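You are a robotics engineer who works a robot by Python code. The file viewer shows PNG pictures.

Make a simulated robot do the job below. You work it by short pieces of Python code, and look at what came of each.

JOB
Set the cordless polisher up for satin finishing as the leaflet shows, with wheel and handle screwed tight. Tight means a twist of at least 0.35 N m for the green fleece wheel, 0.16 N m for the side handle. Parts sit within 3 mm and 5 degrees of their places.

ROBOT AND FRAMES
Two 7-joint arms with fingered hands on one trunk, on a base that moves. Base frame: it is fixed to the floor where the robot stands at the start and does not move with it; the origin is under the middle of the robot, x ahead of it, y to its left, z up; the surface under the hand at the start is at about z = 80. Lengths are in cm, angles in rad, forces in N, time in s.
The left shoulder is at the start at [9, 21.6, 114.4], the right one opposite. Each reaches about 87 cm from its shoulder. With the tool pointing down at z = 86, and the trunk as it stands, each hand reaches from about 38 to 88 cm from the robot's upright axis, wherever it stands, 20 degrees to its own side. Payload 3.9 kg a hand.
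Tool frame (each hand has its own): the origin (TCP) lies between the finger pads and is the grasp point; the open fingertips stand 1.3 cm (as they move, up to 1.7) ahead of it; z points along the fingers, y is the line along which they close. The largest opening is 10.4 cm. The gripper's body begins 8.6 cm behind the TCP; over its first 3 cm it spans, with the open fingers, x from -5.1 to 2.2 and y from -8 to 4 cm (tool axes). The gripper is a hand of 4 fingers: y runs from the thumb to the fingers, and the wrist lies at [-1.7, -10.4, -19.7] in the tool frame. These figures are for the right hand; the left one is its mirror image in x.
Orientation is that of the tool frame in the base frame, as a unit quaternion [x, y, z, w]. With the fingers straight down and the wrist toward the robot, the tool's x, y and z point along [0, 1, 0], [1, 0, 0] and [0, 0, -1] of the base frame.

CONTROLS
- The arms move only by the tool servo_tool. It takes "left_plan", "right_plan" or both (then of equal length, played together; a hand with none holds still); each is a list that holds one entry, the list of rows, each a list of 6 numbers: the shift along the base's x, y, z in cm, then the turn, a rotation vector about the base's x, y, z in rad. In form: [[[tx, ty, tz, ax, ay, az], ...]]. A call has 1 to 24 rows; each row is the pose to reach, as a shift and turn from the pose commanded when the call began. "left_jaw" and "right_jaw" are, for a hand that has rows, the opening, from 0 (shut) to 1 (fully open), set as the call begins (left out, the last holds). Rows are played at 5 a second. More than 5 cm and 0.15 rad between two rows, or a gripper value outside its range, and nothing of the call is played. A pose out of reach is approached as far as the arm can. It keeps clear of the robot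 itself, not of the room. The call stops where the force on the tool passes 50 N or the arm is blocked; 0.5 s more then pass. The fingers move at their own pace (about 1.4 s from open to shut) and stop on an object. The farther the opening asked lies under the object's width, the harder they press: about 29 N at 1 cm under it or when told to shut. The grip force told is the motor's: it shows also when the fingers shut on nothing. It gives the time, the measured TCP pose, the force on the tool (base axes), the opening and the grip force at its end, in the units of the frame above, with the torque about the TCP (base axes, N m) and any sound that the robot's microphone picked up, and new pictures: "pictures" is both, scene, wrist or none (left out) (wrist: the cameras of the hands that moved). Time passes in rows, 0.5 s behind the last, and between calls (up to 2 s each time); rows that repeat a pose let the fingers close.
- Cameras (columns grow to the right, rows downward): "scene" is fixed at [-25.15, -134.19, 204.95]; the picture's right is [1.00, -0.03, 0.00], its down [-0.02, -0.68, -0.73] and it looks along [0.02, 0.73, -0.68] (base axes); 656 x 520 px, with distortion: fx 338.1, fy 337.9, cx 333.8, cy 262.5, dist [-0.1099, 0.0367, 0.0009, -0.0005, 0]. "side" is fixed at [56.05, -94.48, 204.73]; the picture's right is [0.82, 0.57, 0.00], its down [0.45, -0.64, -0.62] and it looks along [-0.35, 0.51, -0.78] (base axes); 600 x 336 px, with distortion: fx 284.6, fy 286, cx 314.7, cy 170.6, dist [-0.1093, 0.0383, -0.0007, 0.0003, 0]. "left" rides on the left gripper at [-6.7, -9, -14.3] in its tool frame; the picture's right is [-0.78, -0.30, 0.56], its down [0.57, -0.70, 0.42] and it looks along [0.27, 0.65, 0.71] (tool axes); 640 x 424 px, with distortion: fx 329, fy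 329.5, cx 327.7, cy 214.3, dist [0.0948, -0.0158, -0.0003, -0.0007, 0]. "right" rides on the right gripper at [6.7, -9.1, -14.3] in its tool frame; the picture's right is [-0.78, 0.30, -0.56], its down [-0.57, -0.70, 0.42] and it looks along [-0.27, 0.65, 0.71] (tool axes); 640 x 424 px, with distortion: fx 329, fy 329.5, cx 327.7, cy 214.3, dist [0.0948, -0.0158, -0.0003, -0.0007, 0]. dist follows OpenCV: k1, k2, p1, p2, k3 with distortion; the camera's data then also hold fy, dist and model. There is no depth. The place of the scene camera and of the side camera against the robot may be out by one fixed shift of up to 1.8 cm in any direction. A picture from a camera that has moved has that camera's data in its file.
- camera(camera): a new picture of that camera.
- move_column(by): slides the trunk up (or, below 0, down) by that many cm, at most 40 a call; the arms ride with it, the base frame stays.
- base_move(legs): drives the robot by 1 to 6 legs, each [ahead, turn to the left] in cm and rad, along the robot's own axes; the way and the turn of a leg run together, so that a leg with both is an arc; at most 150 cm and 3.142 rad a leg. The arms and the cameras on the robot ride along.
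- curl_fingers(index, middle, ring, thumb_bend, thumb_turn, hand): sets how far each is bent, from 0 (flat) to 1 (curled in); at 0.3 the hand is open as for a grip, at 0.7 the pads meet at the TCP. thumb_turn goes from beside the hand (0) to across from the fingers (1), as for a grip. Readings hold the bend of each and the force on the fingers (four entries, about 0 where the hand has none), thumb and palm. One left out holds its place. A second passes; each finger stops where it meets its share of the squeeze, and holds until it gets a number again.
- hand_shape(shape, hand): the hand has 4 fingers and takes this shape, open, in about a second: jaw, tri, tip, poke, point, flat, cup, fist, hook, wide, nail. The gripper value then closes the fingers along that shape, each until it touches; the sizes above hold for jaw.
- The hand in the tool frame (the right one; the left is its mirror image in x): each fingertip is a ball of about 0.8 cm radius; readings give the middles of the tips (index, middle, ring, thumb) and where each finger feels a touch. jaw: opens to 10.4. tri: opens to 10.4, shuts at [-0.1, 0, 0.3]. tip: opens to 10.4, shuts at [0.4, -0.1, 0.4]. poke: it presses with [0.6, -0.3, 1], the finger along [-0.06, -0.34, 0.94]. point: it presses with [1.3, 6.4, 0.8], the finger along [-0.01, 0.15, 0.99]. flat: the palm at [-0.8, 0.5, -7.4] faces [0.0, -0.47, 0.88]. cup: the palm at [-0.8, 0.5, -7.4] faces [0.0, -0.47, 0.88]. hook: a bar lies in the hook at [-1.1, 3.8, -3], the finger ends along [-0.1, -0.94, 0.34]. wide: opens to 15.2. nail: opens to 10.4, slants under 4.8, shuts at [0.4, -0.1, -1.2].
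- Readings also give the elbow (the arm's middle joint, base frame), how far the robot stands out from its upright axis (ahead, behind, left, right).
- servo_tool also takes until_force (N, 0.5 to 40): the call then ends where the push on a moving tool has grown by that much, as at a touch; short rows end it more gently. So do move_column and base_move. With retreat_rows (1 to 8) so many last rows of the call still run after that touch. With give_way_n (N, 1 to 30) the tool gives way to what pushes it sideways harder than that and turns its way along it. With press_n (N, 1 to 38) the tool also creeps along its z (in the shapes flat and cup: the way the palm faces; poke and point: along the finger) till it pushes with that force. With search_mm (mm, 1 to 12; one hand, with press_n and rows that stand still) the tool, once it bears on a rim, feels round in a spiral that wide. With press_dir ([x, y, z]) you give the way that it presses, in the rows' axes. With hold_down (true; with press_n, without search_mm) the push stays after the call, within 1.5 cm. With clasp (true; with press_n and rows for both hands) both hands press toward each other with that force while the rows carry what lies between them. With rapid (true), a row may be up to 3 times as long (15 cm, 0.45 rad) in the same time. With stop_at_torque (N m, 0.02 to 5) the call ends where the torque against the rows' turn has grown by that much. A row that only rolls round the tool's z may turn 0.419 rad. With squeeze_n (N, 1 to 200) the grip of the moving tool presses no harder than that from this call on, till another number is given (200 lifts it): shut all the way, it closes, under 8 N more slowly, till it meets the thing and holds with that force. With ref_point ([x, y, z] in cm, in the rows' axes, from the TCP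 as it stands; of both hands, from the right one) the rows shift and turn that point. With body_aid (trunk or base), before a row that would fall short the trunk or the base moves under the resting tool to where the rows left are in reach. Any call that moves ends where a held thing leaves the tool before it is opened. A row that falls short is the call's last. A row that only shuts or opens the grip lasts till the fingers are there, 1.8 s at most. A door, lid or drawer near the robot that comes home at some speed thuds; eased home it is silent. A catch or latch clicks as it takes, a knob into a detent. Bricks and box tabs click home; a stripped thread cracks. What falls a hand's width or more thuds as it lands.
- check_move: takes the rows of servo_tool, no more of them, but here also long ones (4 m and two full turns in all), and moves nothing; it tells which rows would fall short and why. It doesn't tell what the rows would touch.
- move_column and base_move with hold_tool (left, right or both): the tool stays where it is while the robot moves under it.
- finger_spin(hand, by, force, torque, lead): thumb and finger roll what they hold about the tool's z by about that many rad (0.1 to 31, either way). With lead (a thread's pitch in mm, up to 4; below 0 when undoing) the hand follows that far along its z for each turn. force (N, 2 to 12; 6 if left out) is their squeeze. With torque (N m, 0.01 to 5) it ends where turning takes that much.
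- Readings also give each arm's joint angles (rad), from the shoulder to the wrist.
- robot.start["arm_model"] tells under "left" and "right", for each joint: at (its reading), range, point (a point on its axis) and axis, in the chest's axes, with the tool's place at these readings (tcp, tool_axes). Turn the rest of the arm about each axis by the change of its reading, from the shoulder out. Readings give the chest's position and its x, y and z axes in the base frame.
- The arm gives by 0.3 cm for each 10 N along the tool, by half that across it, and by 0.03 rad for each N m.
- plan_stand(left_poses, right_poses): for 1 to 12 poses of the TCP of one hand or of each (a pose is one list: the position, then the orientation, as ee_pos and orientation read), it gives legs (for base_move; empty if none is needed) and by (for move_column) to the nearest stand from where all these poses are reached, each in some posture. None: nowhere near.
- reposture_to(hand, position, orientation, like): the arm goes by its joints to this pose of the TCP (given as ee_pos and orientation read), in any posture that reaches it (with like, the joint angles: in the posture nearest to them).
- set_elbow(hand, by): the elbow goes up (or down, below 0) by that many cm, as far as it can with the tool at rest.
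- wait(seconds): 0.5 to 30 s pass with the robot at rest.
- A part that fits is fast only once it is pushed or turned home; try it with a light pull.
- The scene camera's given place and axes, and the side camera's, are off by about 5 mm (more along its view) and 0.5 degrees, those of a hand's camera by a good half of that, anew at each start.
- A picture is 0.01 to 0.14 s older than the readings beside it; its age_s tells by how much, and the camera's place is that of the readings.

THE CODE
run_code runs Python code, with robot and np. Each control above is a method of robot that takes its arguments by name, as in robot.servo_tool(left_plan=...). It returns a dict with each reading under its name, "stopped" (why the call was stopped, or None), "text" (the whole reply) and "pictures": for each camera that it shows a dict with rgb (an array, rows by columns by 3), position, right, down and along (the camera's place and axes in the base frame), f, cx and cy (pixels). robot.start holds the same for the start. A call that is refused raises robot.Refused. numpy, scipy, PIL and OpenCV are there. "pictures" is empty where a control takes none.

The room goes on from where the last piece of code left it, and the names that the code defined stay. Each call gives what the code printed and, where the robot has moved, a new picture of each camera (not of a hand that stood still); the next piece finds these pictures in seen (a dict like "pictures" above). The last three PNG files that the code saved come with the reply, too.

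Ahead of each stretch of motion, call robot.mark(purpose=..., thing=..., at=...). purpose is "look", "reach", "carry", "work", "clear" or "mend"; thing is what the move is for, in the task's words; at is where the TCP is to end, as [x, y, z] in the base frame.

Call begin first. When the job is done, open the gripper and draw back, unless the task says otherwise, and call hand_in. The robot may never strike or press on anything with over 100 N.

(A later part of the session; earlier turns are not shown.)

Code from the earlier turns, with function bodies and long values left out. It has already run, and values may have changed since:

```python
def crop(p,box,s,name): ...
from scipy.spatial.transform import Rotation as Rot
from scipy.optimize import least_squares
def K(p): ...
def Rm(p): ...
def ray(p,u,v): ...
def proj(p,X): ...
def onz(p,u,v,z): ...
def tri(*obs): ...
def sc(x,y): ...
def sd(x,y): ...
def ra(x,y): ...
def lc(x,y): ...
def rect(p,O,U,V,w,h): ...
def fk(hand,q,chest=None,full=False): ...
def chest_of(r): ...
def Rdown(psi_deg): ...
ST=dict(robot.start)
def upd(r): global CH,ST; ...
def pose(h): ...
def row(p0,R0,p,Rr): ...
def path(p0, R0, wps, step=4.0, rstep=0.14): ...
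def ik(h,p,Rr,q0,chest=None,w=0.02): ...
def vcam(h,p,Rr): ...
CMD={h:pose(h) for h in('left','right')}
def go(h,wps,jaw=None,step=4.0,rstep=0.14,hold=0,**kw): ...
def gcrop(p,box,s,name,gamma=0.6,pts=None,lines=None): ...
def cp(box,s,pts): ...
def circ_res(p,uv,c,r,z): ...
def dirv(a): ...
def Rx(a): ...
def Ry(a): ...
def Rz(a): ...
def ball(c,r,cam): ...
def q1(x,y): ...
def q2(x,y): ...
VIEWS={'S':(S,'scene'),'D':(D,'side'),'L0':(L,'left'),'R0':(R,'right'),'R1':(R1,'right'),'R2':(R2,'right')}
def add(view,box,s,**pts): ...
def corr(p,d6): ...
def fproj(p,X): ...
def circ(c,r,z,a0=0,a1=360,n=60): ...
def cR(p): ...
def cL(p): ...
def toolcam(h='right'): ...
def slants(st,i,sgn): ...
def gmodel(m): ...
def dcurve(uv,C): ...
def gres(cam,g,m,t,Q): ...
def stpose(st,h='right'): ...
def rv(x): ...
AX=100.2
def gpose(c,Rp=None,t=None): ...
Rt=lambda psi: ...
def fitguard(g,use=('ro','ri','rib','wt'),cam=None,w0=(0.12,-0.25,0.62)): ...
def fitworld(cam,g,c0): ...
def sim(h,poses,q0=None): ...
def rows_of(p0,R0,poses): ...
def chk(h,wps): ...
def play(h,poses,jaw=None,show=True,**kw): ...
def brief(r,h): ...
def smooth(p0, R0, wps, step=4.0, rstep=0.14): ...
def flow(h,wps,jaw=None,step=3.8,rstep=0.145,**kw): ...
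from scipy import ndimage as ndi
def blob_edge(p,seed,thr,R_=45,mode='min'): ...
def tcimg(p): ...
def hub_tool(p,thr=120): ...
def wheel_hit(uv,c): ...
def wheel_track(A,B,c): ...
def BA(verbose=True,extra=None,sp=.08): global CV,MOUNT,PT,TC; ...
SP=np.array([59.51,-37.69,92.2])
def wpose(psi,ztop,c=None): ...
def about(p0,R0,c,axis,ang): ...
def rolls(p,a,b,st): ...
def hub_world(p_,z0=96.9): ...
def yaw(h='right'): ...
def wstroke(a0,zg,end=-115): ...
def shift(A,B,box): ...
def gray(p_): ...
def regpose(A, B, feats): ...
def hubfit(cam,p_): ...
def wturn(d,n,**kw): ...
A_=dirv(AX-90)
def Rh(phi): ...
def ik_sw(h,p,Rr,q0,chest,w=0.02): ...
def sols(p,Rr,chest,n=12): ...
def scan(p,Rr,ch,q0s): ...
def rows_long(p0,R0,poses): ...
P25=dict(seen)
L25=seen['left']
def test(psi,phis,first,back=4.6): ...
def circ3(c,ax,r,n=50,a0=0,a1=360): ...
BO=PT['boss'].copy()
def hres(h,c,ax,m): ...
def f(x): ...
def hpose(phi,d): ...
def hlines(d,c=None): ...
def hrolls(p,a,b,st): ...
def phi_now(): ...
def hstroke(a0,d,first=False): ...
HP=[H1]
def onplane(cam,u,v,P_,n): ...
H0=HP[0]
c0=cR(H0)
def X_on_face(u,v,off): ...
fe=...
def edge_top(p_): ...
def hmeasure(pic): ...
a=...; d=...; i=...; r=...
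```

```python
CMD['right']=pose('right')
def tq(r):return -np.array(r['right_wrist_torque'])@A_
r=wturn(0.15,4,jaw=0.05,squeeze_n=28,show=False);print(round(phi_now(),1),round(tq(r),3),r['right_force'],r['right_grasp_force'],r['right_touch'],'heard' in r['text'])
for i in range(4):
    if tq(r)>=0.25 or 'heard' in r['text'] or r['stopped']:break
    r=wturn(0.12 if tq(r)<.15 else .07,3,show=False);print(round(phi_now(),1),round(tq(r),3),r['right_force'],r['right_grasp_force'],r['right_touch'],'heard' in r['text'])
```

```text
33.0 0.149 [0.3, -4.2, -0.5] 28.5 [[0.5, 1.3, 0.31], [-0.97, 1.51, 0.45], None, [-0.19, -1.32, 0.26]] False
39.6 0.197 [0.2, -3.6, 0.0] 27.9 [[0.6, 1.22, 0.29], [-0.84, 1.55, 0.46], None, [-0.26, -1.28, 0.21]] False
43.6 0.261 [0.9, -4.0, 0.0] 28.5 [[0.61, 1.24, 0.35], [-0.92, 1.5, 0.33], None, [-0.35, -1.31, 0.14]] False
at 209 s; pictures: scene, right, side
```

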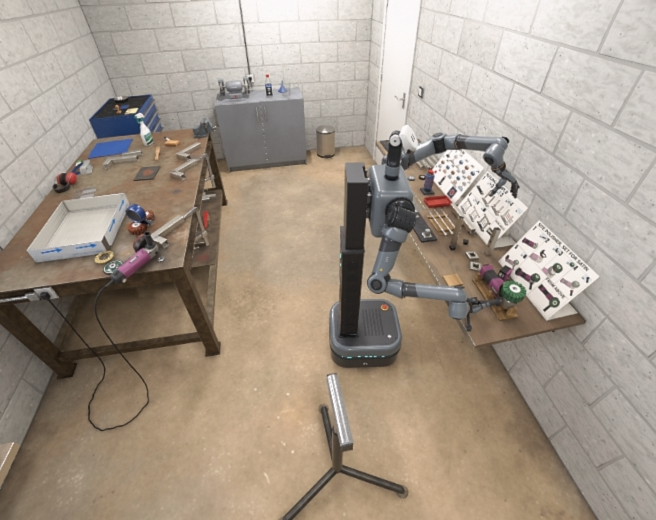

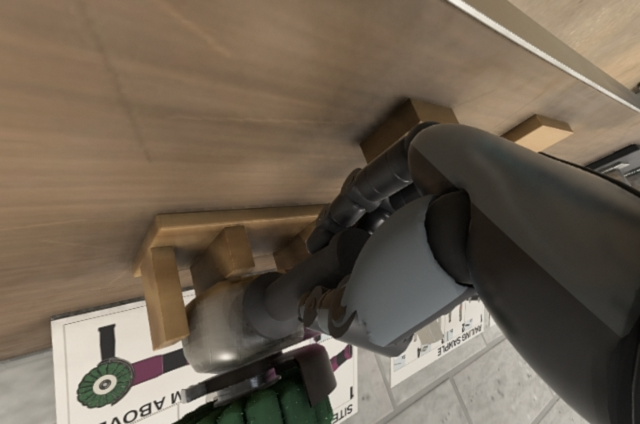

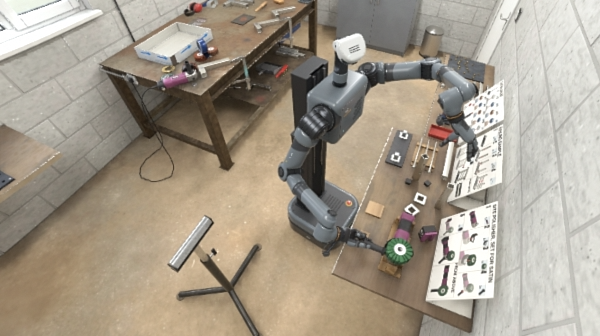

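```python
P32=dict(seen)
for k in('batA','batB','batC','batD'):print(k,PT[k])
Bc=(PT['batA']+PT['batB']+PT['batC']+PT['batD'])/4
print(Bc,np.degrees(np.arctan2(*(PT['batB']-PT['batA']+PT['batD']-PT['batC'])[1::-1])))
RL=SP+24.0*dirv(AX);RL[2]=89
Ra=Rh(-10);Rb=Rdown(-70);v=Rot.from_matrix(Rb@Ra.T).as_rotvec()
wA=[(BO-12.6*A_,Rh(40)),(BO-13*A_+[0,0,3],Rh(10)),(np.array([44,-38,94.]),rv(v*.25)@Ra),(np.array([47,-32,99.]),rv(v*.65)@Ra),(np.array([51,-24,101.]),Rdown(-55)),(np.array([55,-17,100.]),Rdown(-15))]
wB=[(np.array([63,-16.5,96.]),Rdown(25)),(np.r_[Bc[:2],92],Rdown(39)),(np.r_[Bc[:2],86],Rdown(39)),(np.r_[Bc[:2],97],Rdown(39)),(np.array([55,-11.5,98]),Rdown(10)),(np.array([55,-11.5,88]),Rdown(10))]
print(chk('right',wA+wB))
for p_,psi in(([55,-17,100],-15),([57,-16,99],-5),([60,-16,98],10),([63,-16.5,96],25),(np.r_[Bc[:2],92],39),([61,-13,98],25),([55,-11.5,98],10)):
    c=vcam('right',p_,Rdown(psi));print(p_,psi,c['position'],proj(c,[RL,RL-[0,0,5],Bc]).round(0).tolist())
gcrop(CV['R0'],(20,60,100,130),12,'a.png',0.5)
gcrop(CV['R15'],(300,115,400,190),10,'b.png',0.5)
gcrop(P25['side'],(405,210,445,250),22,'c.png',0.7)
```

```text
batA [ 66.52 -20.21  87.58]
batB [ 70.98 -16.61  87.62]
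batC [ 63.72 -16.83  87.61]
batD [ 68.1  -13.33  87.45]
[ 67.33 -16.75  87.57] 38.7350535758431
every row is in reach
[55, -17, 100] -15 [ 48.1   -8.22 114.27] [[209.0, 309.0], [190.0, 323.0], [266.0, 200.0]]
[57, -16, 99] -5 [ 48.68  -8.56 113.27] [[217.0, 332.0], [196.0, 344.0], [292.0, 225.0]]
[60, -16, 98] 10 [ 50.03 -10.96 112.27] [[187.0, 360.0], [168.0, 369.0], [303.0, 260.0]]
[63, -16.5, 96] 25 [ 52.07 -14.21 110.27] [[129.0, 365.0], [116.0, 375.0], [302.0, 284.0]]
[ 67.33 -16.75  92.  ] 39 [ 56.17 -17.17 106.27] [[-7.0, 350.0], [6.0, 367.0], [286.0, 301.0]]
[61, -13, 98] 25 [ 50.07 -10.71 112.27] [[193.0, 393.0], [172.0, 398.0], [328.0, 311.0]]
[55, -11.5, 98] 10 [ 45.03  -6.46 112.27] [[284.0, 336.0], [257.0, 346.0], [357.0, 256.0]]
at 209 s; pictures: scene, side, a.png, b.png, c.png
```

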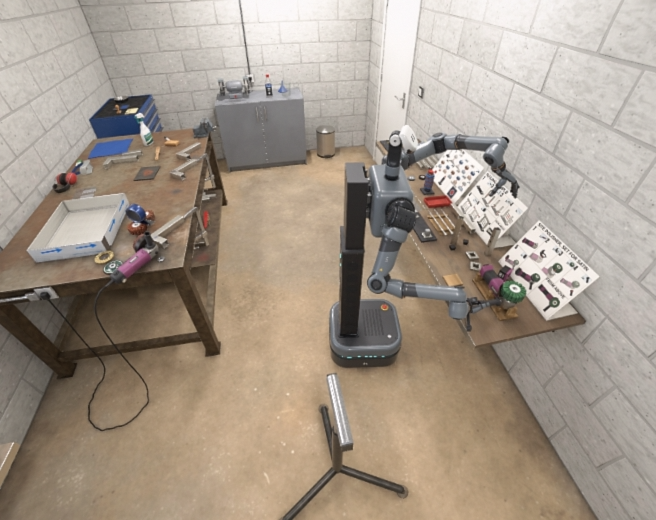

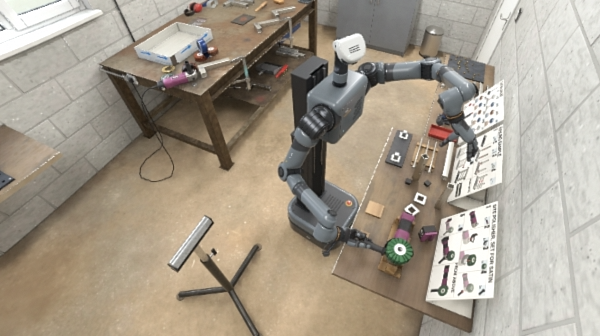

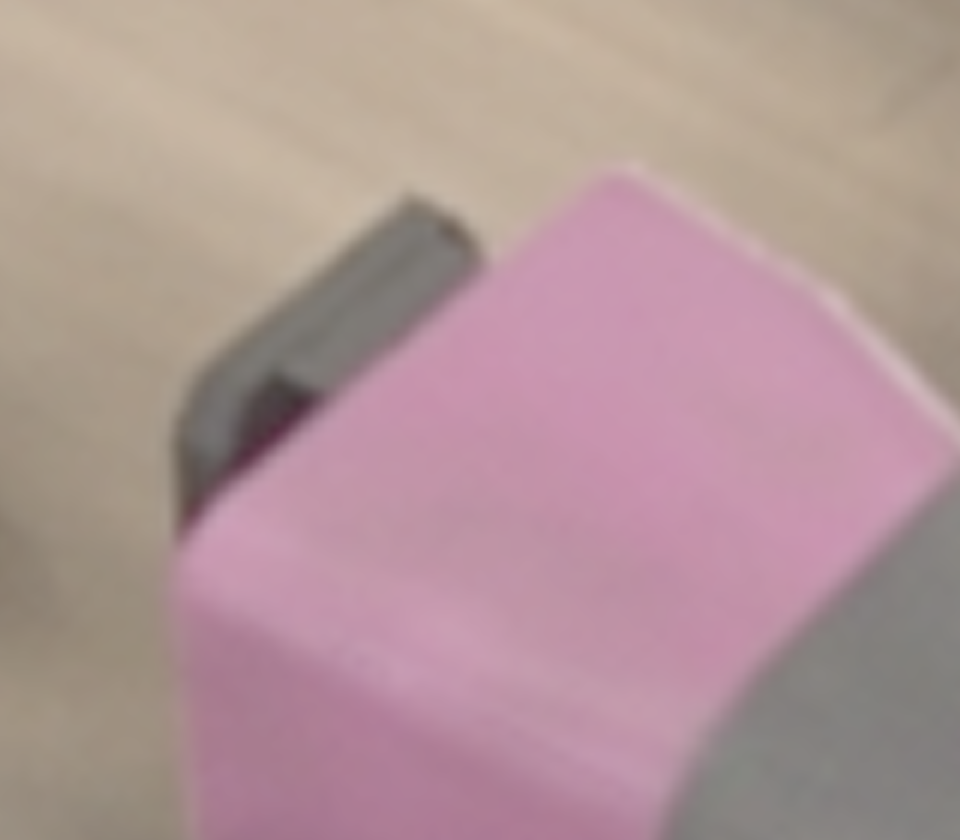

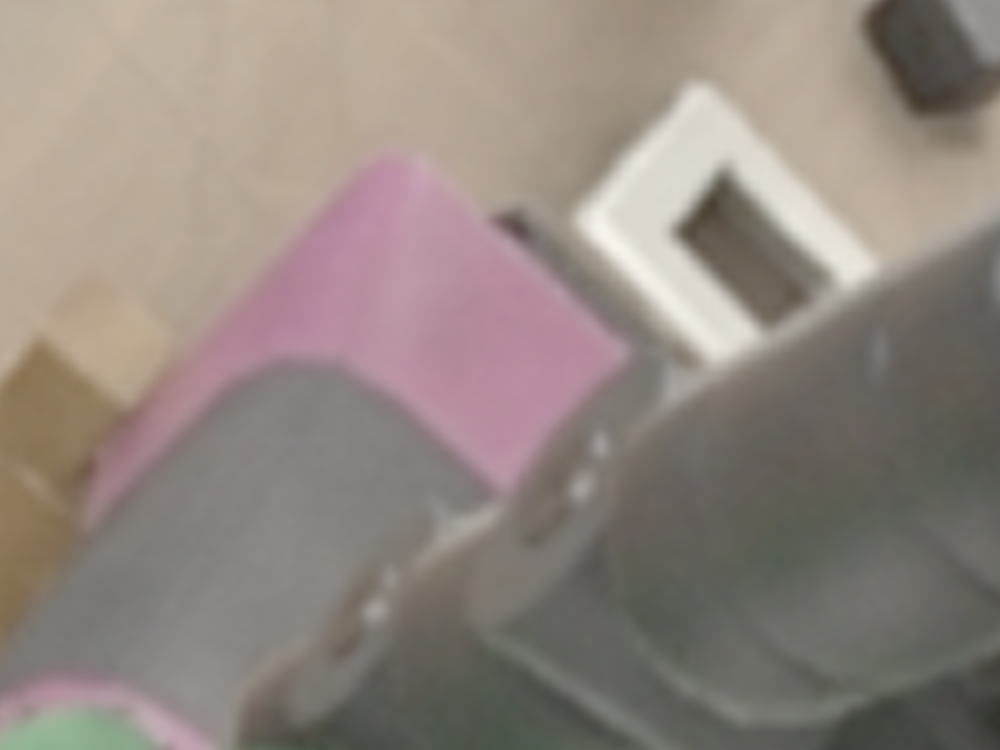

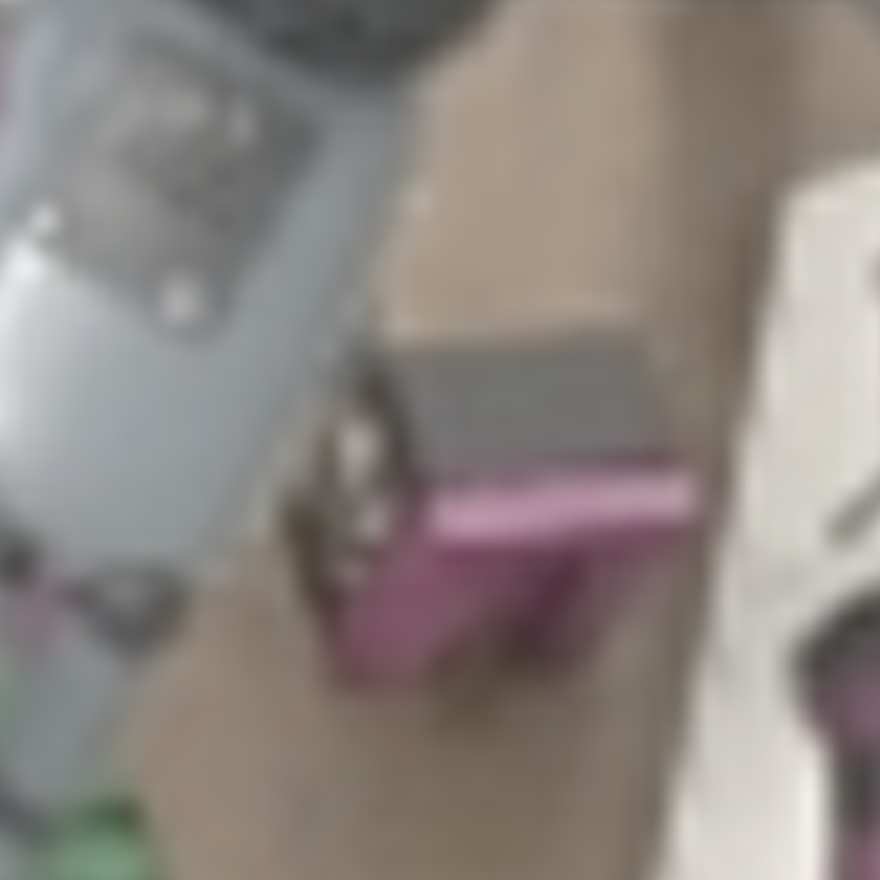

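```python
robot.mark(purpose='clear',thing='side handle',at=(BO-12.6*A_).round(1).tolist())
p0,R0=CMD['right']
r=play('right',[(p0,R0),(BO-8.6*A_,Rh(43)),(BO-10.6*A_,Rh(42)),(BO-12.6*A_,Rh(40))],jaw=0.5,pictures='wrist');R33=r['pictures']['right']
robot.mark(purpose='reach',thing='battery',at=[67.3,-16.8,86.2])
r=flow('right',wA[1:],jaw=0.55,rstep=.145)
```

```text
{'clock': 211.1, 'stopped': None, 'ee_pos': [42.71, -40.02, 87.67], 'force': [0.2, 0.2, 0.0], 'wrist_torque': [-0.02, 0.01, -0.01], 'opening': 5.18, 'grasp_force': 0.0, 'finger forces': [0.0, 0.1, 0.1, 0.0, 0.1, 0.0], 'joint angles': [-0.503, 0.255, 0.499, 2.105, 1.435, -1.216, 2.815], 'elbow': [-5.9, -30.09, 97.91]}
  yaw 100.3 z [0.984, 0.178, -0.001]
  | right joints allow a turn about the tool's z of: [1.222, -1.396]
rows 26
{'clock': 216.4, 'stopped': None, 'ee_pos': [53.27, -19.85, 100.72], 'force': [0.2, 0.4, -0.6], 'wrist_torque': [0.0, 0.02, -0.01], 'opening': 5.61, 'grasp_force': 0.1, 'finger forces': [0.0, 0.1, 0.0, 0.0, 0.0, 0.0], 'joint angles': [0.866, 1.189, -1.011, 2.281, 0.7, -1.677, 1.751], 'elbow': [25.21, -45.55, 118.41]}
  yaw -31.1 z [-0.005, -0.003, -1.0]
  | right joints allow a turn about the tool's z of: [1.222, -4.538]
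{'clock': 217.2, 'stopped': None, 'ee_pos': [55.09, -16.93, 100.13], 'force': [-0.1, 0.5, -0.7], 'wrist_torque': [0.02, -0.01, 0.03], 'opening': 5.61, 'grasp_force': 0.0, 'finger forces': [0.0, 0.0, 0.0, 0.0, 0.0, 0.0], 'joint angles': [0.88, 1.166, -1.037, 2.238, 0.67, -1.489, 1.517], 'elbow': [25.47, -45.1, 118.23]}
  yaw -14.8 z [-0.003, -0.01, -1.0]
  | right joints allow a turn about the tool's z of: [1.571, -4.363]
at 217 s; pictures: scene, right, side
```

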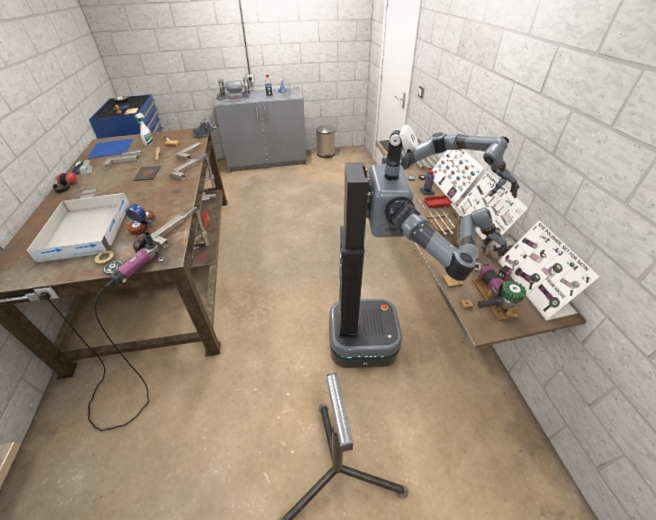

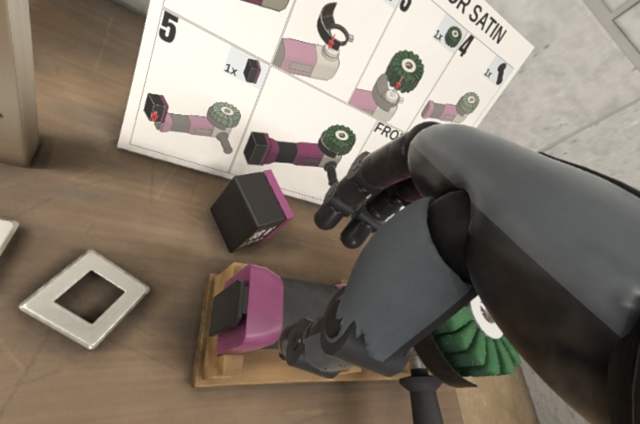

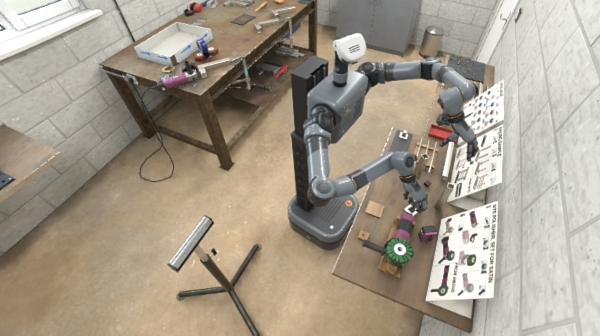

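```python
P34=dict(seen);R34=seen['right']
gcrop(R34,(190,255,300,395),9,'a.png',0.5)
gcrop(R34,(200,160,305,260),10,'b.png',0.5)
gcrop(R34,(110,0,540,210),3.5,'c.png',0.9)
```

```text
at 217 s; pictures: a.png, b.png, c.png
```

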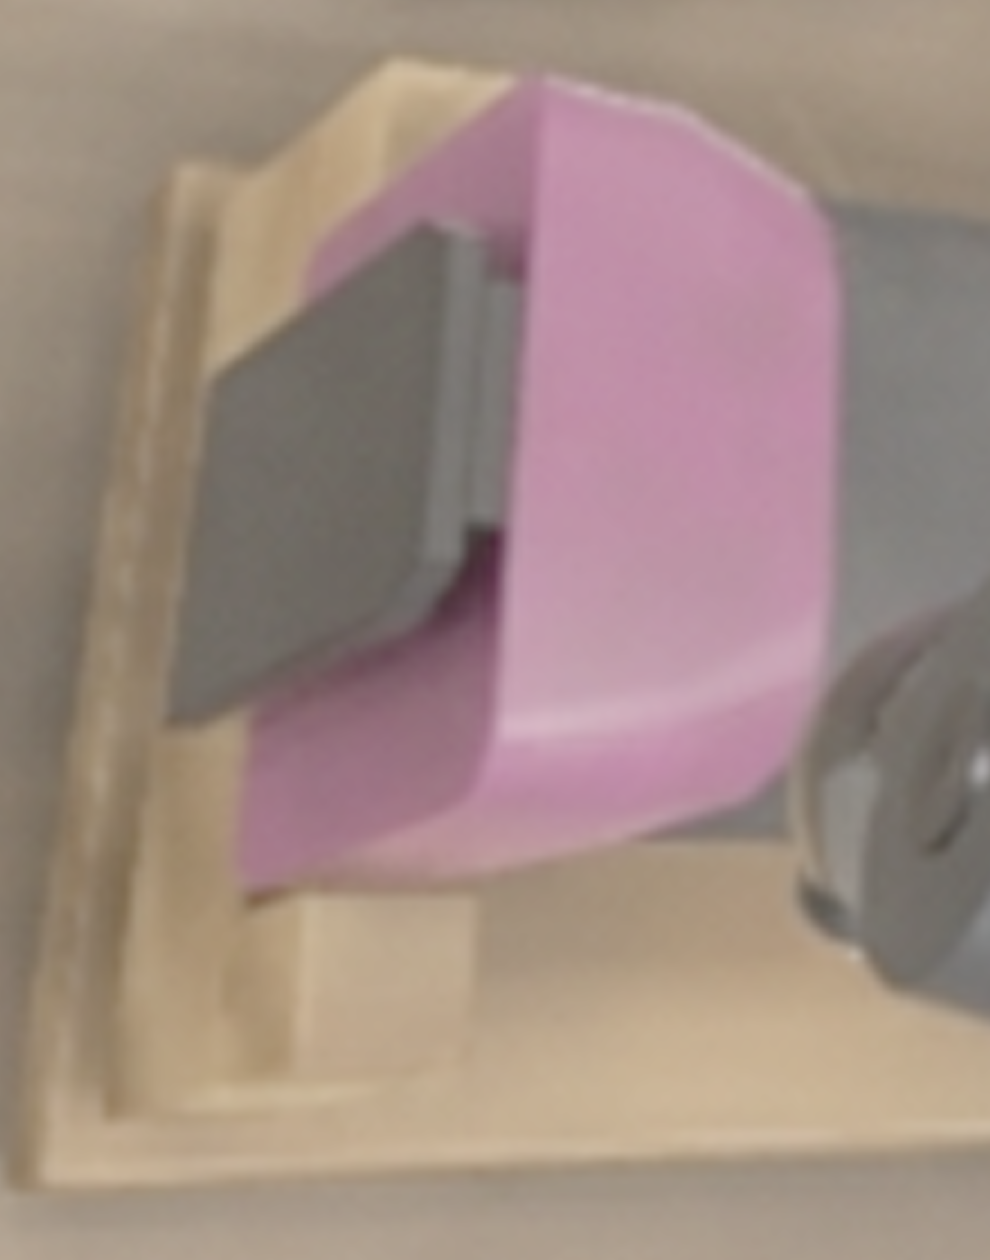

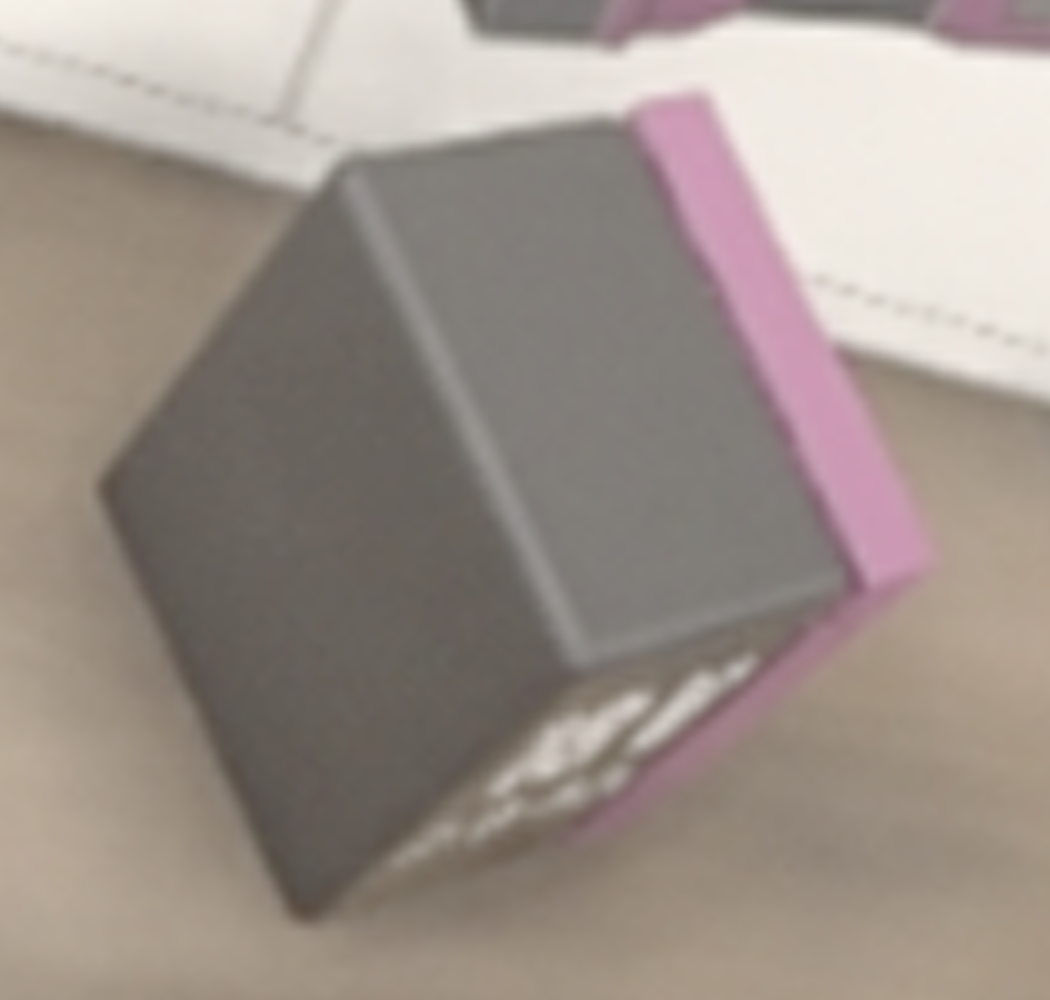

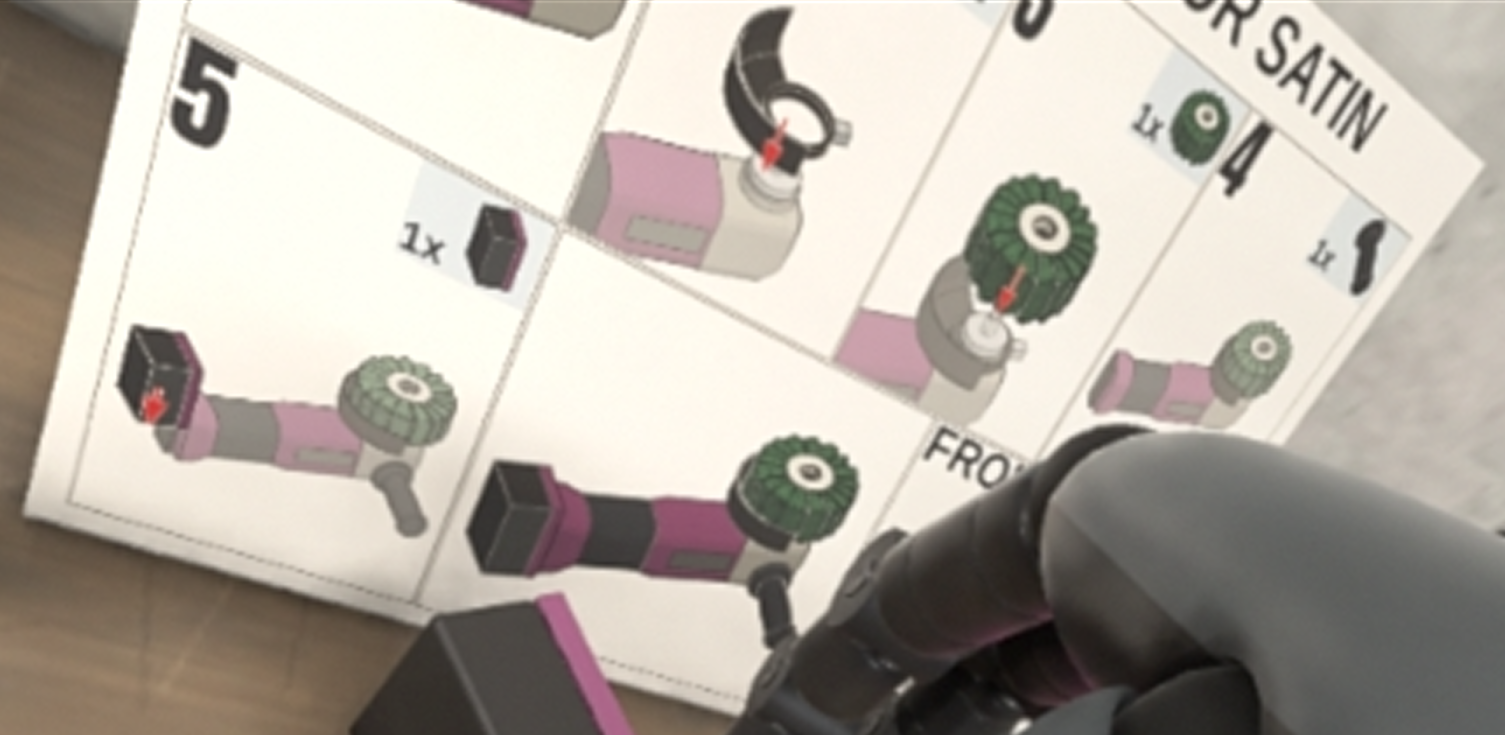

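```python
VIEWS.update(R34=(R34,'right'),L25=(L25,'left'))
add('R34',(200,160),10,batA=(938,562),batB=(708,90),batC=(580,668),batD=(345,160),batCb=(305,922),batDb=(97,487))
add('R34',(190,255),9,bRN=(40,1180),bRF=(178,163),rb1=(303,1078),rb2=(473,898),rTF=(425,222),stN=(468,525))
add('R34',(110,0),3.5,lBL=(22,515),lw2=(810,472))
add('R34',(0,0),1,flA_e=(90,250.3),flA_s=(150.3,289),flA_w=(91,348.3),flA_n=(20,305.5))
add('L0',(320,160),4,batCb=(1135,383),batDb=(882,335),bRF=(1182,512))
add('R0',(20,60),12,rTF=(412,195),stN=(278,378))
add('R0',(0,30),4,rb1=(107,452))
VIEWS.pop('L25')
BA(['batA','batB','batC','batD','batCb','batDb','bRN','bRF','bFN','rTF','stN','fl','boss','rb1'])
U_=dirv(AX)
def pf(X):d_=np.array(X)-np.r_[SP[:2],0];return np.array([d_@U_,d_@A_,d_[2]])
for k in('bRN','bRF','bFN','bFF','rTF','stN','boss','fl'):print(k,pf(PT[k]))
```

```text
cost 108.17587782668724 253
scene [ 0.01  0.03 -0.21] [ 0.25 -0.22 -0.09]
side [0.11 0.01 0.17] [ 0.25 -0.14  0.01]
left [ 0.08  0.12 -0.1 ] [-0.09  0.01  0.1 ]
right [0.12 0.4  0.05] [ 0.02 -0.03 -0.04]
shift [ 0.4   0.07 -0.11] right sig [0.05 0.05 0.08] [0.09 0.08 0.08]
bFN [ 55.51 -43.42  81.12] [0.05 0.05 0.09] {'D': 0.3, 'S': 0.4, 'R0': 0.4, 'R15': 0.2, 'R28': 0.4, 'R27': 0.3, 'R26': 0.1}
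bRF [ 60.42 -15.09  81.48] [0.11 0.09 0.33] {'R34': 0.2, 'L0': 0.1}
bRN [ 50.87 -16.94  80.93] [0.06 0.05 0.13] {'S': 0.4, 'R1': 0.1, 'R0': 0.7, 'R6': 0.9, 'R34': 0.1}
batA [ 66.51 -20.2   87.58] [0.08 0.06 0.11] {'L0': 0.5, 'R0': 0.2, 'R6': 0.2, 'R34': 0.3}
batB [ 70.97 -16.61  87.62] [0.1  0.06 0.12] {'L0': 0.8, 'R0': 0.1, 'R6': 0.4, 'R34': 0.3}
batC [ 63.73 -16.81  87.58] [0.07 0.06 0.11] {'L0': 1.0, 'R0': 0.3, 'R6': 0.4, 'R34': 0.4}
batCb [ 63.84 -16.84  80.24] [0.14 0.11 0.35] {'R34': 0.3, 'L0': 0.3}
batD [ 68.12 -13.32  87.46] [0.09 0.07 0.12] {'L0': 0.2, 'R0': 0.5, 'R6': 0.4, 'R34': 0.6}
batDb [ 68.26 -13.29  79.87] [0.18 0.09 0.34] {'R34': 0.0, 'L0': 0.0}
boss [ 55.1  -37.62  87.6 ] [0.06 0.08 0.12] {'R0': 1.1, 'R27': 0.3}
fl [ 59.49 -37.73  91.99] [0.06 0.05 0.1 ] {'D': 0.1, 'S': 0.7, 'R0': 0.4, 'R7': 0.1, 'R10': 0.1}
rTF [ 57.22 -15.39  90.07] [0.07 0.06 0.11] {'R34': 0.1, 'R0': 0.1}
rb1 [ 51.34 -17.42  86.27] [0.05 0.05 0.12] {'R34': 0.1, 'R0': 0.2}
stN [ 54.81 -16.28  90.35] [0.06 0.05 0.11] {'R34': 0.0, 'R0': 0.0}
bRN [21.95 -4.83 80.93]
bRF [22.08  4.9  81.48]
bFN [-4.93 -4.95 81.12]
bFF [-4.87  5.1  81.14]
rTF [22.35  1.7  90.07]
stN [21.9  -0.84 90.35]
boss [ 0.85 -4.33 87.6 ]
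fl [-0.03 -0.03 91.99]
at 217 s; pictures: none, as the robot has not moved
```

```python
c34=CV['R34'];br=(190,255)
for nm,xy,z in(('top far outer',(448,235),90.35),('top near outer',(425,560),90.35),('top near inner',(463,562),90.35),('stem far',(490,280),90.35),('stem near',(468,525),90.35),('stem near foot',(500,530),90.35),('foot far',(541,78),91.0),('foot near',(497,735),91.0),('foot mid',(520,400),91.0),('foot mid',(520,400),91.4)):
    print(nm,pf(onz(c34,*cp(br,9,xy),z)))
for nm,xy in(('bot near',(165,728)),('bot far',(212,385)),('cham far',(425,222)),('cham near',(390,605)),('top far',(448,235)),('top near',(425,560))):
    print(nm,[pf(onplane(c34,*cp(br,9,xy),SP+u*U_,U_)).round(2) for u in(22.2,22.35)])
for nm,xy in(('foot top far',(541,78)),('foot top near',(497,735)),('foot near side',(475,795)),('foot bot near',(240,890)),('foot bot far',(305,270)),('foot mid',(520,400))):
    print(nm,[pf(onplane(c34,*cp(br,9,xy),SP+u*U_,U_)).round(2) for u in(21.4,21.55)])
ya=np.degrees(np.arctan2(*(PT['batB']-PT['batA']+PT['batD']-PT['batC'])[1::-1]));print(ya)
Bc=(PT['batA']+PT['batB']+PT['batC']+PT['batD'])/4
def bf(X):d_=np.array(X)-Bc;return np.array([d_@dirv(ya),d_@dirv(ya+90),d_[2]])
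for k in('batA','batB','batC','batD','batCb','batDb'):print(k,bf(PT[k]))
for xy in((865,590),(632,110)):print(bf(onz(c34,*cp((200,160),10,xy),87.58)))
print(Bc)
```

```text
top far outer [22.26  1.51 90.35]
top near outer [22.23 -1.12 90.35]
top near inner [21.92 -1.12 90.35]
stem far [21.86  1.17 90.35]
stem near [21.9  -0.84 90.35]
stem near foot [21.63 -0.86 90.35]
foot far [21.79  2.75 91.  ]
foot near [21.8  -2.52 91.  ]
foot mid [21.79  0.01 91.  ]
foot mid [21.95 -0.1  91.4 ]
bot near [array([22.2 , -1.34, 83.92]), array([22.35, -1.42, 84.43])]
bot far [array([22.2,  1.8, 84.1]), array([22.35,  1.67, 84.6 ])]
cham far [array([22.2 ,  1.84, 89.63]), array([22.35,  1.7 , 90.04])]
cham near [array([22.2 , -1.31, 89.56]), array([22.35, -1.4 , 89.98])]
top far [array([22.2 ,  1.56, 90.2 ]), array([22.35,  1.43, 90.61])]
top near [array([22.2 , -1.1 , 90.26]), array([22.35, -1.19, 90.66])]
foot top far [array([21.4 ,  3.13, 90.04]), array([21.55,  2.98, 90.41])]
foot top near [array([21.4 , -2.35, 90.01]), array([21.55, -2.41, 90.38])]
foot near side [array([21.4 , -2.74, 89.64]), array([21.55, -2.8 , 90.02])]
foot bot near [array([21.4 , -2.75, 84.11]), array([21.55, -2.8 , 84.57])]
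foot bot far [array([21.4 ,  3.04, 84.08]), array([21.55,  2.9 , 84.55])]
foot mid [array([21.4 ,  0.28, 90.02]), array([21.55,  0.18, 90.39])]
38.67747064705082
batA [-2.81 -2.19  0.02]
batB [ 2.92 -2.18  0.06]
batC [-2.86  2.19  0.02]
batD [ 2.75  2.18 -0.1 ]
batCb [-2.8   2.11 -7.33]
batDb [ 2.88  2.11 -7.69]
[-2.9  -1.21  0.02]
[ 2.81 -1.19  0.02]
[ 67.33 -16.74  87.56]
at 217 s; pictures: none, as the robot has not moved
```

```python
Rb_=Rdown(38.7);pb=Bc+0.35*Rb_[:,0];pb[2]=85.8
robot.mark(purpose='reach',thing='battery',at=pb.round(1).tolist())
r=flow('right',[(np.array([62.5,-16.6,96.5]),Rdown(20)),(pb+[-.3,0,6],Rb_),(pb+[0,0,3],Rb_),(pb,Rb_)],jaw=0.78,step=2.6,pictures='wrist');R35=r['pictures']['right']
r=play('right',[(pb,Rb_)],jaw=0.35,squeeze_n=30)
print(r['right_fingertips'])
```

```text
rows 9
{'clock': 219.5, 'stopped': None, 'ee_pos': [67.14, -16.29, 85.85], 'force': [-0.1, 0.2, 0.1], 'wrist_torque': [-0.03, 0.01, 0.0], 'opening': 8.04, 'grasp_force': 0.0, 'finger forces': [0.0, 0.0, 0.0, 0.0, 0.1, 0.0], 'joint angles': [0.948, 0.915, -1.189, 1.478, 1.23, -0.665, 0.101], 'elbow': [30.01, -39.7, 114.94]}
  yaw 39.1 z [0.002, -0.001, -1.0]
  | right joints allow a turn about the tool's z of: [2.443, -0.873]
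{'clock': 220.8, 'stopped': None, 'ee_pos': [67.09, -16.33, 85.87], 'force': [0.4, -0.7, 0.3], 'wrist_torque': [0.02, 0.08, 0.0], 'opening': 4.82, 'grasp_force': 28.8, 'finger forces': [14.8, 14.0, 0.0, 0.0, 29.3, 0.1], 'joint angles': [0.946, 0.915, -1.187, 1.48, 1.227, -0.667, 0.103], 'elbow': [30.01, -39.7, 114.94]}
  yaw 38.9 z [0.001, -0.003, -1.0]
  | right_mean force: [0.08, -0.24, -0.1]
  | right_touch: [[1.01, 2.94, 0.36], [-1.16, 2.84, 0.37], -, [-0.14, -2.9, 0.33]]
  | right joints allow a turn about the tool's z of: [2.443, -0.873]
[[0.97, 3.28, 0.39], [-1.07, 3.43, 0.36], [-2.96, -0.65, -5.91], [-0.05, -3.43, 0.29]]
at 221 s; pictures: scene, right, side
```

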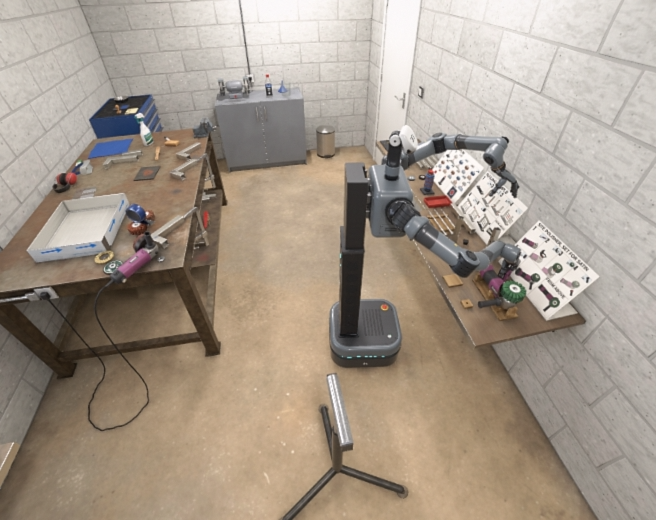

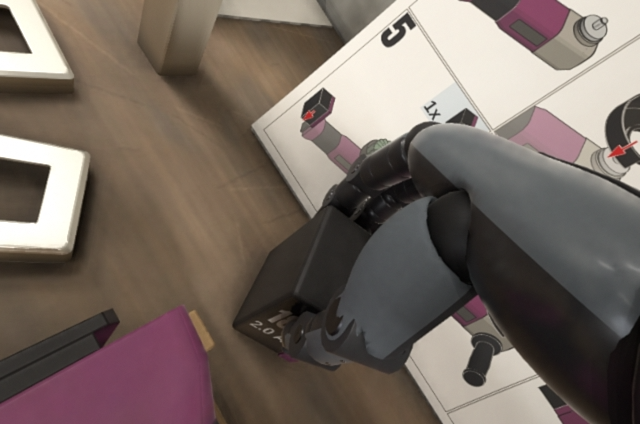

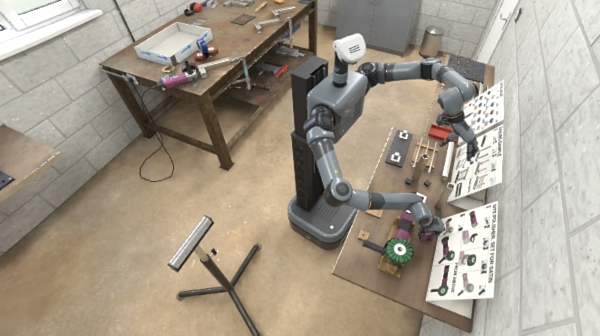

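```python
P36=dict(seen);R36=seen['right'];ST36=dict(ST)
def W_(u,v,z):return np.r_[SP[:2],0]+u*U_+v*A_+[0,0,z]
def rail_lines(v0=.1,uo=22.35,ui=21.98,uf=21.6,zt=90.62):
    return [np.array([W_(uo,v0-1.32,zt),W_(uo,v0+1.32,zt),W_(ui,v0+1.32,zt),W_(ui,v0-1.32,zt),W_(uo,v0-1.32,zt)]),np.array([W_(uo,v0+1.32,zt),W_(uo,v0+1.55,zt-.6),W_(ui,v0+1.55,zt-.6),W_(ui,v0+1.32,zt)]),np.array([W_(ui,v0+1,zt),W_(uf,v0+1,zt)]),np.array([W_(uf,v0-2.5,90.5),W_(uf,v0+2.5,90.5),W_(uf,v0+2.87,90.1)])]
gcrop(cR(R36),(0,290,230,424),6,'a.png',0.45,lines=rail_lines())
gcrop(R36,(225,195,385,375),6,'b.png',0.45)
gcrop(cR(R36),(0,0,420,280),3,'c.png',0.8,pts=[PT[k] for k in('lBL','flA_e','flA_s','flAi_e','flAi_s')])
```

```text
at 221 s; pictures: a.png, b.png, c.png
```

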